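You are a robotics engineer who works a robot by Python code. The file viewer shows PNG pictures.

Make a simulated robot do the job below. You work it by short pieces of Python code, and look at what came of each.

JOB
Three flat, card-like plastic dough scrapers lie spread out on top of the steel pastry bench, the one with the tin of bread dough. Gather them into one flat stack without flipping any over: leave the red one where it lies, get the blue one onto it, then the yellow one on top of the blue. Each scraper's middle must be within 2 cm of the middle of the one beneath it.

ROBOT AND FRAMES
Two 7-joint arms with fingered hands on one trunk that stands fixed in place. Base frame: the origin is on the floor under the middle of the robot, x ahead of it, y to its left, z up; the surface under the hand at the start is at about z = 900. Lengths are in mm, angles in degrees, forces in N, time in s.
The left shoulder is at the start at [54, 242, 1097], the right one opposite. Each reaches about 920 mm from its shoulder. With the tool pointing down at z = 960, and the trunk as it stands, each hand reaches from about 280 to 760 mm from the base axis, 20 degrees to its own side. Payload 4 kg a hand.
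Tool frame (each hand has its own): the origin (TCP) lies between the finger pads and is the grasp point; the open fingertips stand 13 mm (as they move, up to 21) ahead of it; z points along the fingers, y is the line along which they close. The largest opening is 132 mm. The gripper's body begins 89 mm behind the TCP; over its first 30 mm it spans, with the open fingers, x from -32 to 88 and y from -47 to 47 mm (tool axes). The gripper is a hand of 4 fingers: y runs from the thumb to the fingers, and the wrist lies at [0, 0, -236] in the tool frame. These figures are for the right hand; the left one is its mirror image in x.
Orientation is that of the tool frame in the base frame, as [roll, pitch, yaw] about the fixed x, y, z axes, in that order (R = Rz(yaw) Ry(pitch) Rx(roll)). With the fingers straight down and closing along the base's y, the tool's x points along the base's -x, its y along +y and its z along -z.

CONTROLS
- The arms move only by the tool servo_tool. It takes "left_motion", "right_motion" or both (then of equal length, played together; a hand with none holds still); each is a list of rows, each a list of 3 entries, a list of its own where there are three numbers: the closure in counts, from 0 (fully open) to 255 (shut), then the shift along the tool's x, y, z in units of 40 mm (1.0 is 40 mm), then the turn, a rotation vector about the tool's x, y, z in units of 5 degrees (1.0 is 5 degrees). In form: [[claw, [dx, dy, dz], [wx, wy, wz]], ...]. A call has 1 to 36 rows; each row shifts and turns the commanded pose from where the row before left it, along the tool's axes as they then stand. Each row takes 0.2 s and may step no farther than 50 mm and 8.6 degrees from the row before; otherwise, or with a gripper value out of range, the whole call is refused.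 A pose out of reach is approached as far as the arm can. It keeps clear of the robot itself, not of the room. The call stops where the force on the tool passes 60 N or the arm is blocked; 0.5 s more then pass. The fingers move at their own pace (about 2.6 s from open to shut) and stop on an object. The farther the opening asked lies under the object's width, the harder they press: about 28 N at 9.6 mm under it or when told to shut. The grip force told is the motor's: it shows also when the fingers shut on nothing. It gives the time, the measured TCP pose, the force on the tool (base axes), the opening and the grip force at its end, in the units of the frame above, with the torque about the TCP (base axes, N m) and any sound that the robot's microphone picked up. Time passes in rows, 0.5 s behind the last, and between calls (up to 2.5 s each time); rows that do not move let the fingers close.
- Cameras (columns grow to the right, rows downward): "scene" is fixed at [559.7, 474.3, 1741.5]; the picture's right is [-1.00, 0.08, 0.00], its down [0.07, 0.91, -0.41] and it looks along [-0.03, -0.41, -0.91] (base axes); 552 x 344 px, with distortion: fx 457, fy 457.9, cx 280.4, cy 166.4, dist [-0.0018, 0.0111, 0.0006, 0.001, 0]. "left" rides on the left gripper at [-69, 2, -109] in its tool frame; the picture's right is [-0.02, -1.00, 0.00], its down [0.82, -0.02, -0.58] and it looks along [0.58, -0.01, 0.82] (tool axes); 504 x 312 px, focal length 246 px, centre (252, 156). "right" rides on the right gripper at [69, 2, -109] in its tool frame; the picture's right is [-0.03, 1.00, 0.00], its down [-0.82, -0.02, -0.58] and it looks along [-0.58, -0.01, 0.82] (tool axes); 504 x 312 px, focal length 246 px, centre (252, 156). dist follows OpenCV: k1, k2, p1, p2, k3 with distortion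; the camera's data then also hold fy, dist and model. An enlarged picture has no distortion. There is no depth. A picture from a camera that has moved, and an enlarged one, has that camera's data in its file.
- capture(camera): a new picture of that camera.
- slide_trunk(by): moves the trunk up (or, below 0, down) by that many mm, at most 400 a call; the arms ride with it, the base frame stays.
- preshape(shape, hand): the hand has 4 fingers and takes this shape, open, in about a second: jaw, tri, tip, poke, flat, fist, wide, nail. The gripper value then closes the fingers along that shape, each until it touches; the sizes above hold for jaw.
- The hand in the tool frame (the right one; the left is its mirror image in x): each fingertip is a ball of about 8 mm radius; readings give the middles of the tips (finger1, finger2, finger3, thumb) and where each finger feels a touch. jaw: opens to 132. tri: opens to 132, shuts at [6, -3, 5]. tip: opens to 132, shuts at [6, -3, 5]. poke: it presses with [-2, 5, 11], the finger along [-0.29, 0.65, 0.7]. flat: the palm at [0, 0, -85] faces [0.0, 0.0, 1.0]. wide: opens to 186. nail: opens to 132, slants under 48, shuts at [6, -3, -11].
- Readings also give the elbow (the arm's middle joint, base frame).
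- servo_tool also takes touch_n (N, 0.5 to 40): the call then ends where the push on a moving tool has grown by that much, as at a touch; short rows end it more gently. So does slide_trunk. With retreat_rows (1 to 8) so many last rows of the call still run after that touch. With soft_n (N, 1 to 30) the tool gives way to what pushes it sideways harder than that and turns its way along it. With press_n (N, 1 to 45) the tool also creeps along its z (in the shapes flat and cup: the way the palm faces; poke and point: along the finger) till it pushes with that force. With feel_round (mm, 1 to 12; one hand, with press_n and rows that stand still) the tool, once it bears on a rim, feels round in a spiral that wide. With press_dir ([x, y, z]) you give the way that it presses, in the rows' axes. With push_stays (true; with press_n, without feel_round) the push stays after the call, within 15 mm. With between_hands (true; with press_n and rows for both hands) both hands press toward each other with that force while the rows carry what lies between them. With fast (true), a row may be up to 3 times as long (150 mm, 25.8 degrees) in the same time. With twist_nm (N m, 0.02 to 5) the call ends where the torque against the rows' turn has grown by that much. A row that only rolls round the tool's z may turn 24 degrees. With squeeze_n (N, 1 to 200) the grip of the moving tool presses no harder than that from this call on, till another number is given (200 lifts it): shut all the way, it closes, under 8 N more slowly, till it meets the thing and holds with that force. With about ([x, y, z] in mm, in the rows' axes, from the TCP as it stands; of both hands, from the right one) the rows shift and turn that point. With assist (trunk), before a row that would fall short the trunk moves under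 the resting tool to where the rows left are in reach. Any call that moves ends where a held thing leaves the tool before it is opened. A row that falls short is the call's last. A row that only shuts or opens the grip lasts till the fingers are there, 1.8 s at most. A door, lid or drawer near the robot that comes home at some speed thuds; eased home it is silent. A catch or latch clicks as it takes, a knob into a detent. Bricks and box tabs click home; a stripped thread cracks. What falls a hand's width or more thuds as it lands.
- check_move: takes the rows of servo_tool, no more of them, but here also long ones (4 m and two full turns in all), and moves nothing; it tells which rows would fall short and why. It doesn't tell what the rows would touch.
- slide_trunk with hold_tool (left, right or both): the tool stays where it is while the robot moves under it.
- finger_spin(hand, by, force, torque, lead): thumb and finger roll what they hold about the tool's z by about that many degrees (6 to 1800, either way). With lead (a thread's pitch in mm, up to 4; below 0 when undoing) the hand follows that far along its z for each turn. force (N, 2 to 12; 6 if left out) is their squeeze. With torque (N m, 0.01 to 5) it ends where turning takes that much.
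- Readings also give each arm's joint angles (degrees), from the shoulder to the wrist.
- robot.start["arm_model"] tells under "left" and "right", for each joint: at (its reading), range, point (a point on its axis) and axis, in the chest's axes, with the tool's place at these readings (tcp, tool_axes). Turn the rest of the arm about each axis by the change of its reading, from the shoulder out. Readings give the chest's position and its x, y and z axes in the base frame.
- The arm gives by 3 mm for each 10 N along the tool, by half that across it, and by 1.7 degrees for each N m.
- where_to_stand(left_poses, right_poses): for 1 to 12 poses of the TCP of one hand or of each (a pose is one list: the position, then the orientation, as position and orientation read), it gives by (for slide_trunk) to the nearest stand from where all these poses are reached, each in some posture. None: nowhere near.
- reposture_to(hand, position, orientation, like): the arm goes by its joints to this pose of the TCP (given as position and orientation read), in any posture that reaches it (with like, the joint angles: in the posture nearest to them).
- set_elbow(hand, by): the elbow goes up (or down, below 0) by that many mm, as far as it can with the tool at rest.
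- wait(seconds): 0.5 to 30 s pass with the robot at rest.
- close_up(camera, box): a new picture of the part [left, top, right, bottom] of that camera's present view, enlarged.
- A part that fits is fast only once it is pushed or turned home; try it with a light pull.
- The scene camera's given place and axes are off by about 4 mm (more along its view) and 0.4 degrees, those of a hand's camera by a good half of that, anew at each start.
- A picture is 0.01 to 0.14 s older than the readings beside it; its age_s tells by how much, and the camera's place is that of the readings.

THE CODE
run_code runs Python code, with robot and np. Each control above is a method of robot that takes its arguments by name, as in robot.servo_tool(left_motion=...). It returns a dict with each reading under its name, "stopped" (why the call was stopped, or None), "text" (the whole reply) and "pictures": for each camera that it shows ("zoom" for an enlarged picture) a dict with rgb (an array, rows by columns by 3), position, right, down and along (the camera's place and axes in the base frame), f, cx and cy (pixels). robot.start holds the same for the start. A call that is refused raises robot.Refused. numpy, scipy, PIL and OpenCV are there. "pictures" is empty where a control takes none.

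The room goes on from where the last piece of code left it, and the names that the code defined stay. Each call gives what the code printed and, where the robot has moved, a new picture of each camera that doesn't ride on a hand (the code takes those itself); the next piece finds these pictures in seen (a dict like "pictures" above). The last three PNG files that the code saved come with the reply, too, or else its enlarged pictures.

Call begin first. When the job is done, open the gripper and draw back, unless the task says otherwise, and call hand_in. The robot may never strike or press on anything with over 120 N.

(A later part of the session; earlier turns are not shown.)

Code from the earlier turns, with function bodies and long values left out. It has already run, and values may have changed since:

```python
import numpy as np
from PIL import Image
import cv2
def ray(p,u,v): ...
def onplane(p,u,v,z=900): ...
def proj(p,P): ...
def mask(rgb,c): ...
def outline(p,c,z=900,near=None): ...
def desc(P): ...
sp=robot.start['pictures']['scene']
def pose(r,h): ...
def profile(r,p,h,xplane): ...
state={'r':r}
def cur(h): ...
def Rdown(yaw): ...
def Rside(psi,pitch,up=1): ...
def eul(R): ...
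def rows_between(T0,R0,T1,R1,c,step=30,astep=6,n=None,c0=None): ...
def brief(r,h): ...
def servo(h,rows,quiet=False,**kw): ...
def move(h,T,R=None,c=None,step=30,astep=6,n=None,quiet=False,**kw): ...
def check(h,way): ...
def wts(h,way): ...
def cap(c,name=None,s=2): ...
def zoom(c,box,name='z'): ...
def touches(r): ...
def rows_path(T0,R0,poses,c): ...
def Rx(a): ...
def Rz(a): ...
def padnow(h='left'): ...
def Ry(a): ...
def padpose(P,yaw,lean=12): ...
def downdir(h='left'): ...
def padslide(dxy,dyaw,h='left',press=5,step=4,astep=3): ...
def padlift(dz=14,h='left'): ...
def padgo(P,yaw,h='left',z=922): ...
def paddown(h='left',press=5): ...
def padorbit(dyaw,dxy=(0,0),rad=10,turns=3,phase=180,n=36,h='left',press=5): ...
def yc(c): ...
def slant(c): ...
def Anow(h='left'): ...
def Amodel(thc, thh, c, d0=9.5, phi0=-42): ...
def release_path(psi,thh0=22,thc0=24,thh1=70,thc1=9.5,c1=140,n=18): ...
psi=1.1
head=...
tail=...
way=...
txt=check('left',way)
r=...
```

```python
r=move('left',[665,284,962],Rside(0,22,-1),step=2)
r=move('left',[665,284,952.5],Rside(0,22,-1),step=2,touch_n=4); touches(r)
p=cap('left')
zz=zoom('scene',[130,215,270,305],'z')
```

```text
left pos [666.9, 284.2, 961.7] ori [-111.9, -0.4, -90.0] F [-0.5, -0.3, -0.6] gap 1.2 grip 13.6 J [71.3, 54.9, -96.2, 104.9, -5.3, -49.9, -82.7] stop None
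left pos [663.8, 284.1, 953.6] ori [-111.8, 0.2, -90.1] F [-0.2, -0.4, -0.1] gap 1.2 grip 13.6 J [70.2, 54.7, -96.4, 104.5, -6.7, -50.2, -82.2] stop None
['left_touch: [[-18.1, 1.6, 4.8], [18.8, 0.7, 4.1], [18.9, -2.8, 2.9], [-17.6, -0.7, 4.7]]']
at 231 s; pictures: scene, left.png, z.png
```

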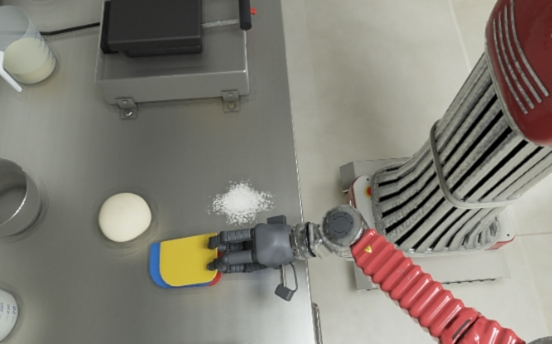

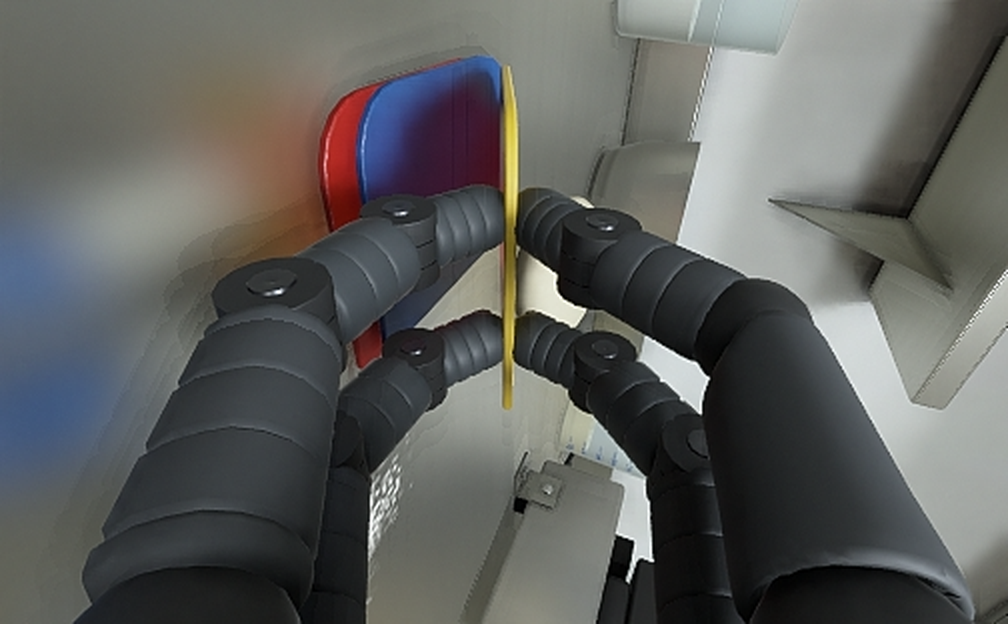

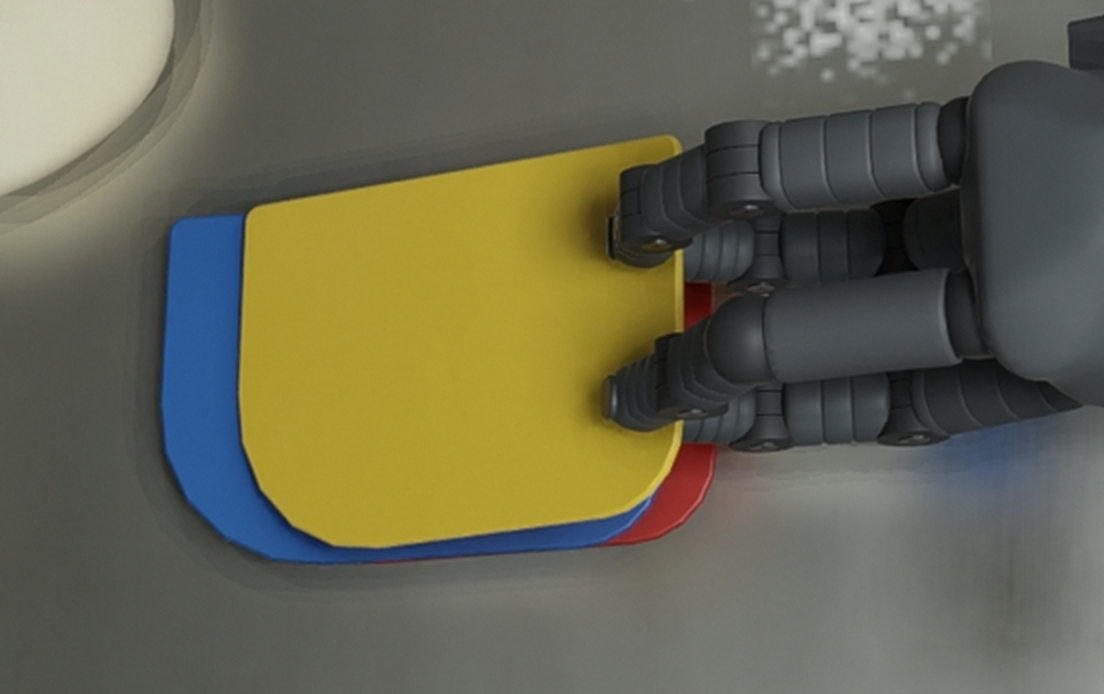

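```python
poses,cs,Aend=release_path(0)
print(Anow(),Aend)
T0,R0=cur('left')
rows=rows_path(T0,R0,poses,cs)
txt=robot.check_move(left_motion=rows)['text']; print(txt)
if txt.startswith('every'):
    r=servo('left',rows[:13]); touches(r); print(Anow())
    p=cap('left')
    zz=zoom('scene',[130,215,270,305],'z')
```

```text
[665.95431057 284.12443647 945.52235499] [649.74445215 284.12443647 918.69362958]
every row is in reach
left fingertips at the last pose, as now bent (base frame): [[679.0, 302.0, 927.0], [678.0, 266.0, 928.0], [691.0, 266.0, 934.0], [691.0, 302.0, 932.0]]
left pos [674.8, 285.0, 954.4] ori [-136.2, -0.2, -89.9] F [0.2, 0.3, 0.3] gap 38.8 grip 0.0 J [86.0, 50.5, -101.7, 96.9, 42.0, -49.7, -111.3] stop None
[]
[658.52073574 284.89291167 931.86122037]
at 234 s; pictures: scene, left.png, z.png
```

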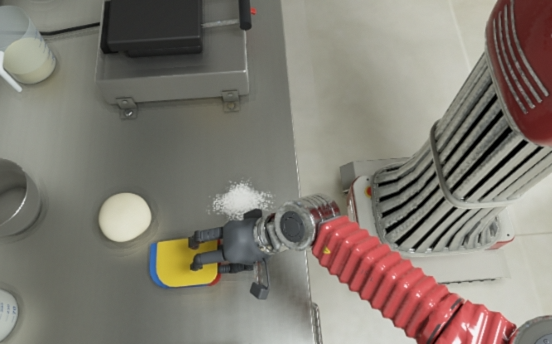

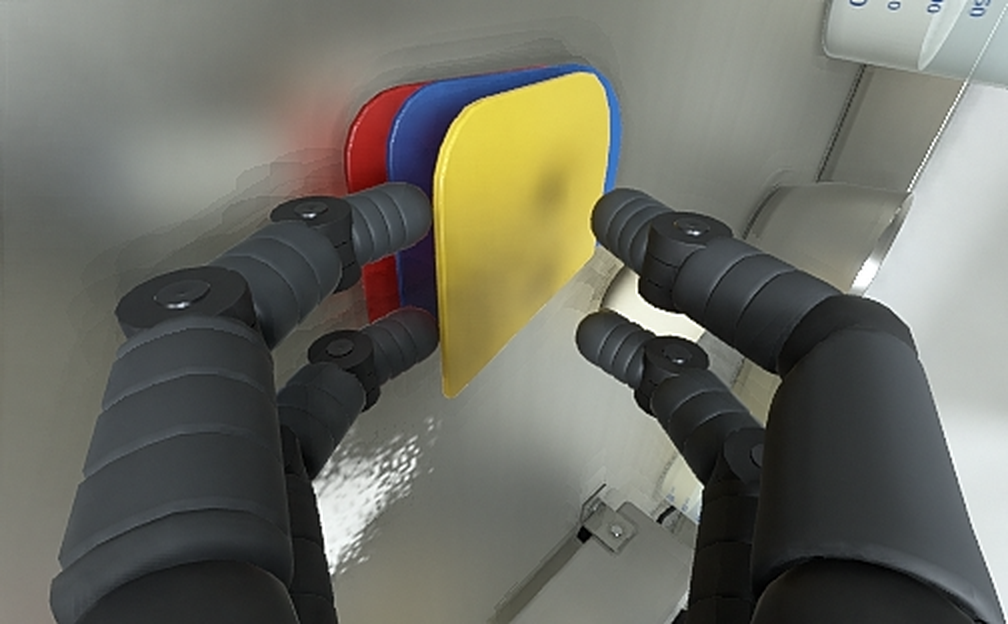

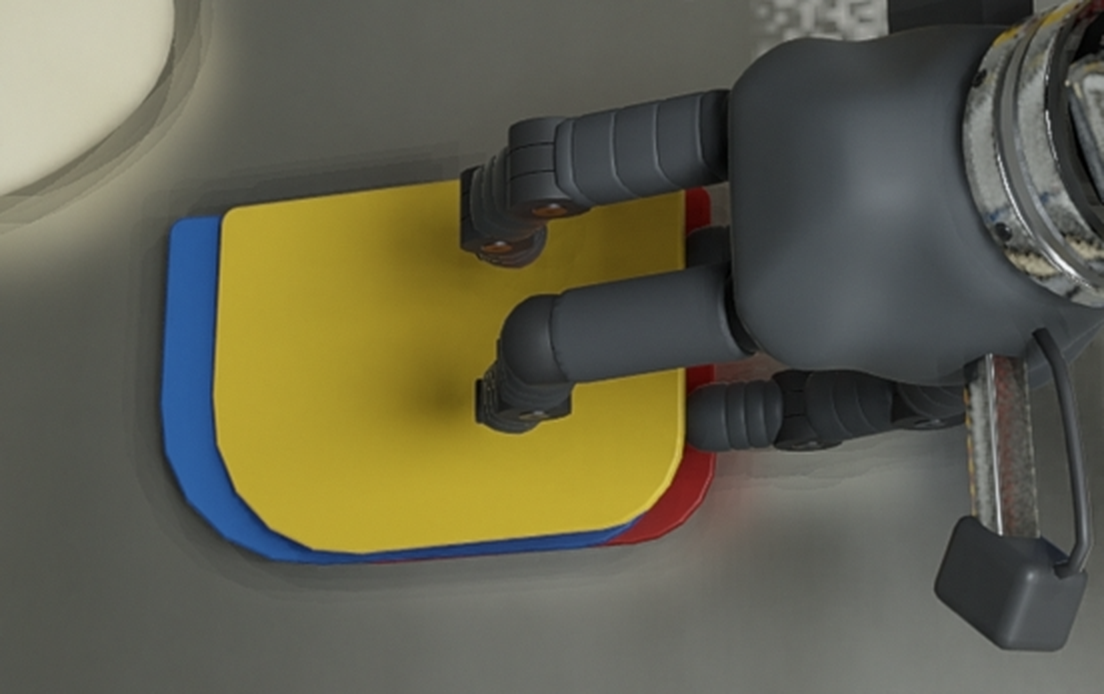

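```python
r=servo('left',rows[13:]); touches(r); print(Anow())
print([l for l in r['text'].split('\n') if 'sound' in l or 'heard' in l])
p=cap('left')
zz=zoom('scene',[130,215,270,305],'z')
```

```text
left pos [682.7, 283.4, 934.1] ori [-160.3, -0.2, -90.0] F [-0.4, 0.7, 0.9] gap 59.1 grip 0.1 J [90.4, 38.8, -102.4, 73.7, 80.0, -60.6, -140.6] stop None
[]
[648.92028087 283.33924266 916.69437493]
[]
at 236 s; pictures: scene, left.png, z.png
```

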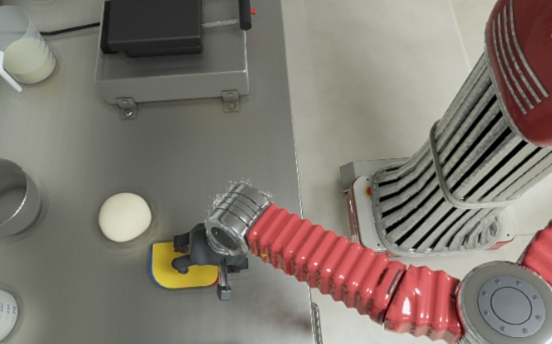

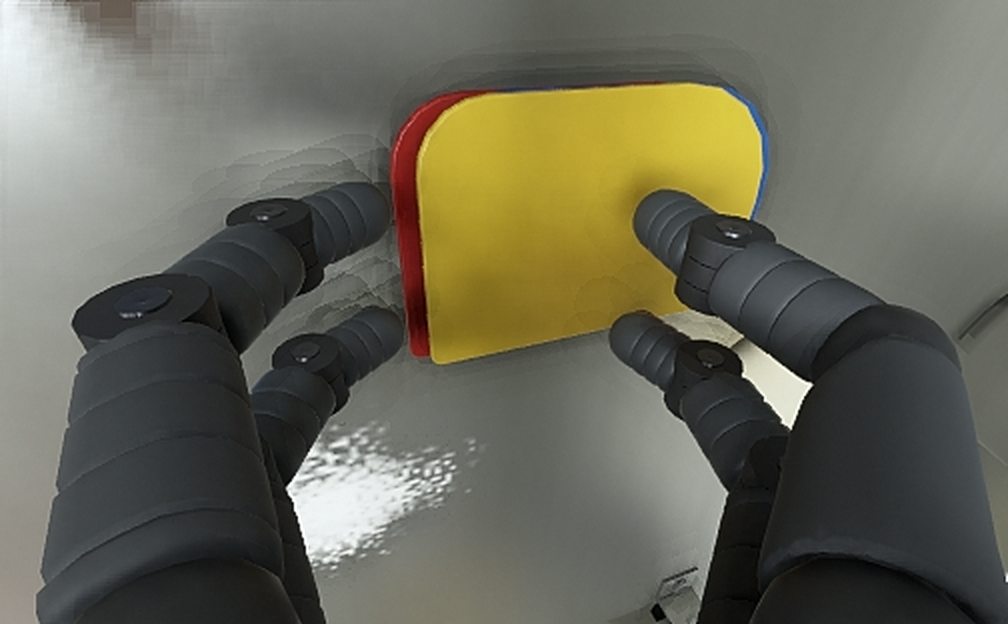

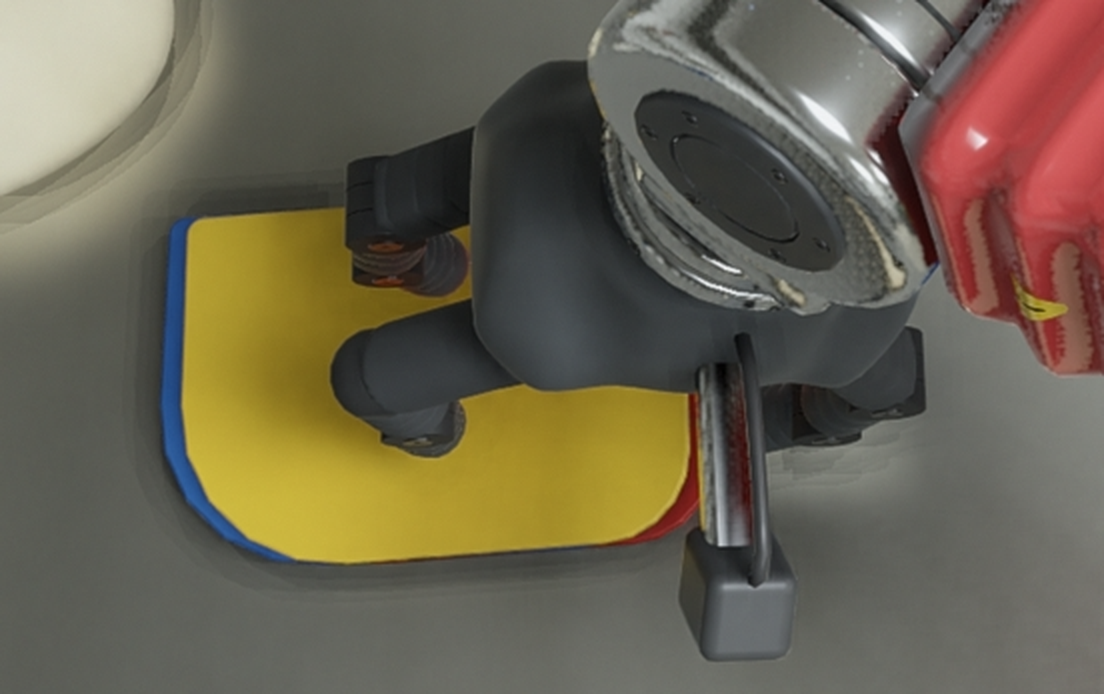

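```python
T,R=cur('left')
r=move('left',T+[-8,0,50],R,step=8)
z1=zoom('left',[150,0,380,170],'z1')
way=[([600,310,1050],Rside(0,70,-1)),([450,380,1100],Rside(0,75,-1))]
txt=check('left',way); print(txt)
for w in way: r=move('left',*w,c=0,step=20)
r=robot.wait(seconds=2); state['r']=r; brief(r,'left'); brief(r,'right')
zz=zoom('scene',[130,215,270,305],'z')
print('yellow',desc(outline(zz,'yellow',906.6)))
for c,zt in (('blue',904.4),('red',902.2)):
    v,u=np.nonzero(cv2.morphologyEx(mask(zz['rgb'],c),cv2.MORPH_OPEN,np.ones((2,2),np.uint8))); P=onplane(zz,u,v,zt)
    print(c,'x',P[:,0].min().round(1),P[:,0].max().round(1),'y',P[:,1].min().round(1),P[:,1].max().round(1))
s=robot.capture(camera='scene')['pictures']['scene']['rgb']
Image.fromarray(np.hstack([sp['rgb'],s])).save('cmp.png')
```

```text
left pos [676.6, 283.5, 986.0] ori [-160.2, -0.3, -89.9] F [0.1, -0.8, 0.5] gap 59.1 grip 0.1 J [94.4, 41.0, -100.4, 77.8, 81.0, -65.9, -139.9] stop None
every row is in reach
left fingertips at the last pose, as now bent (base frame): [[414.0, 399.0, 1084.0], [414.0, 363.0, 1084.0], [486.0, 363.0, 1103.0], [487.0, 399.0, 1104.0]]
left pos [597.1, 312.0, 1047.9] ori [-159.8, 0.2, -90.1] F [-0.7, -0.2, -0.1] gap 132.3 grip 0.1 J [100.4, 54.5, -98.9, 98.5, 80.1, -73.1, -134.0] stop None
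left pos [451.2, 378.2, 1100.7] ori [-165.0, -0.1, -90.1] F [0.3, 0.9, 0.2] gap 132.3 grip 0.1 J [106.4, 77.2, -93.1, 120.6, 88.1, -86.9, -136.6] stop None
left pos [451.6, 378.1, 1100.7] ori [-165.1, -0.1, -90.1] F [-0.1, 0.6, -0.4] gap 132.3 grip 0.1 J [106.4, 77.1, -93.1, 120.4, 88.1, -87.0, -136.6] stop None
right pos [448.6, -281.4, 1177.2] ori [180.0, 0.2, -179.9] F [0.0, 1.0, -0.3] gap 131.9 grip 0.1 J [106.7, 56.1, -82.0, 108.1, 104.4, -106.3, -35.4] stop None
yellow {'rect_c': array([719.7, 282.6]), 'size': array([119.2,  85.3]), 'ang': 0.0, 'centroid': array([718.2, 281. ]), 'box': [[660.0, 325.0], [660.0, 240.0], [779.0, 240.0], [779.0, 325.0]]}
blue x 753.3 784.4 y 239.5 323.3
red x 653.5 675.2 y 241.1 325.3
at 244 s; pictures: scene, z1.png, z.png, cmp.png
```

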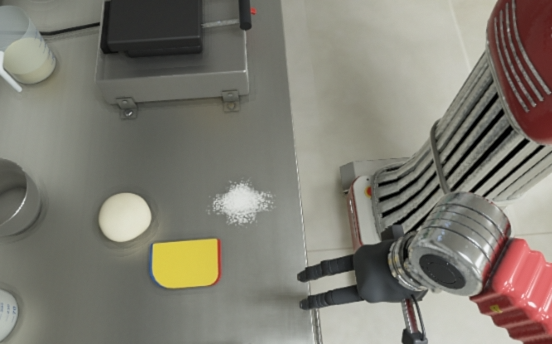

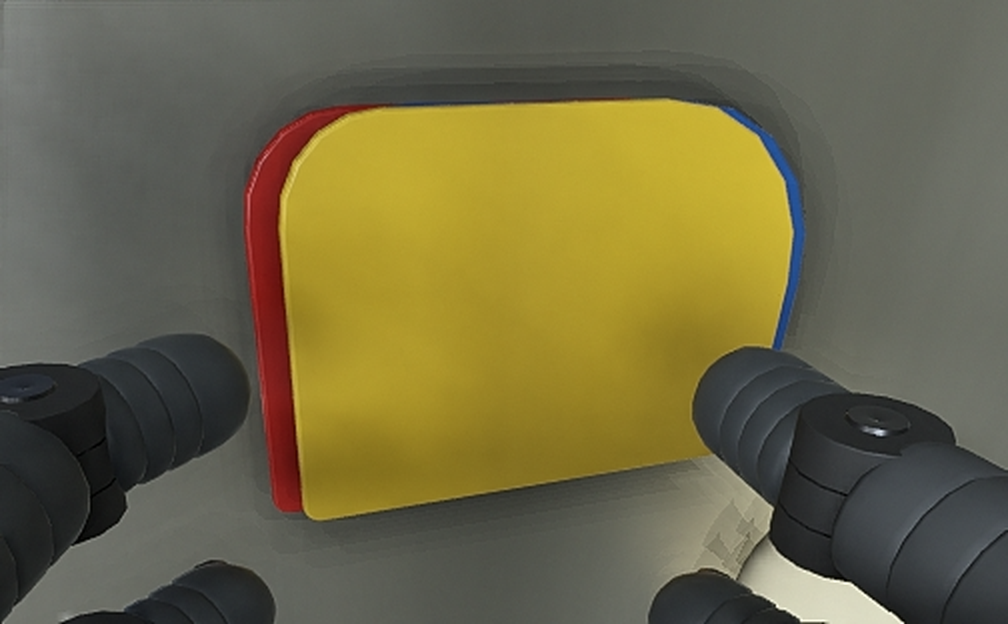

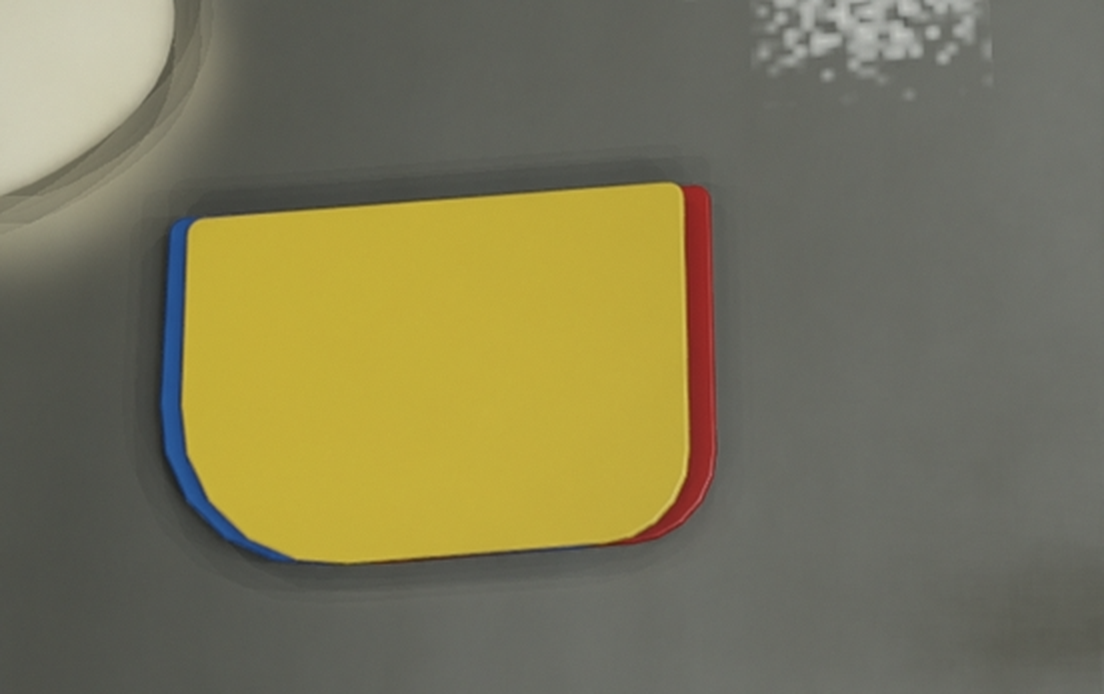

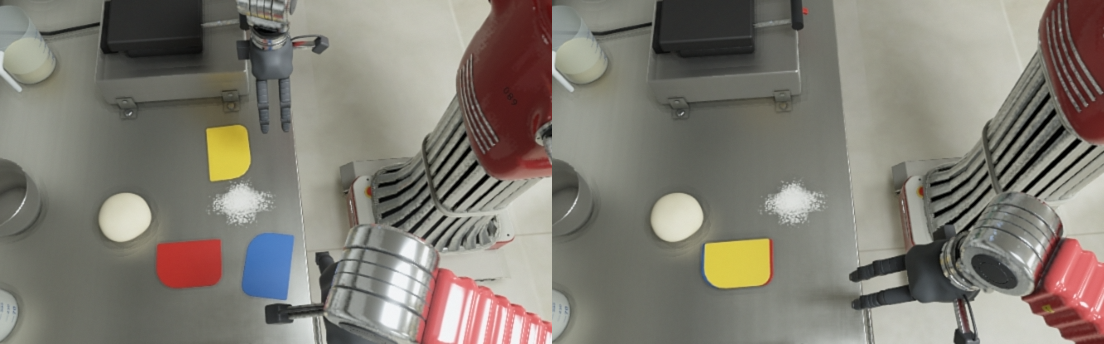

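Request:
hand_in()

```text
Handed in.
```

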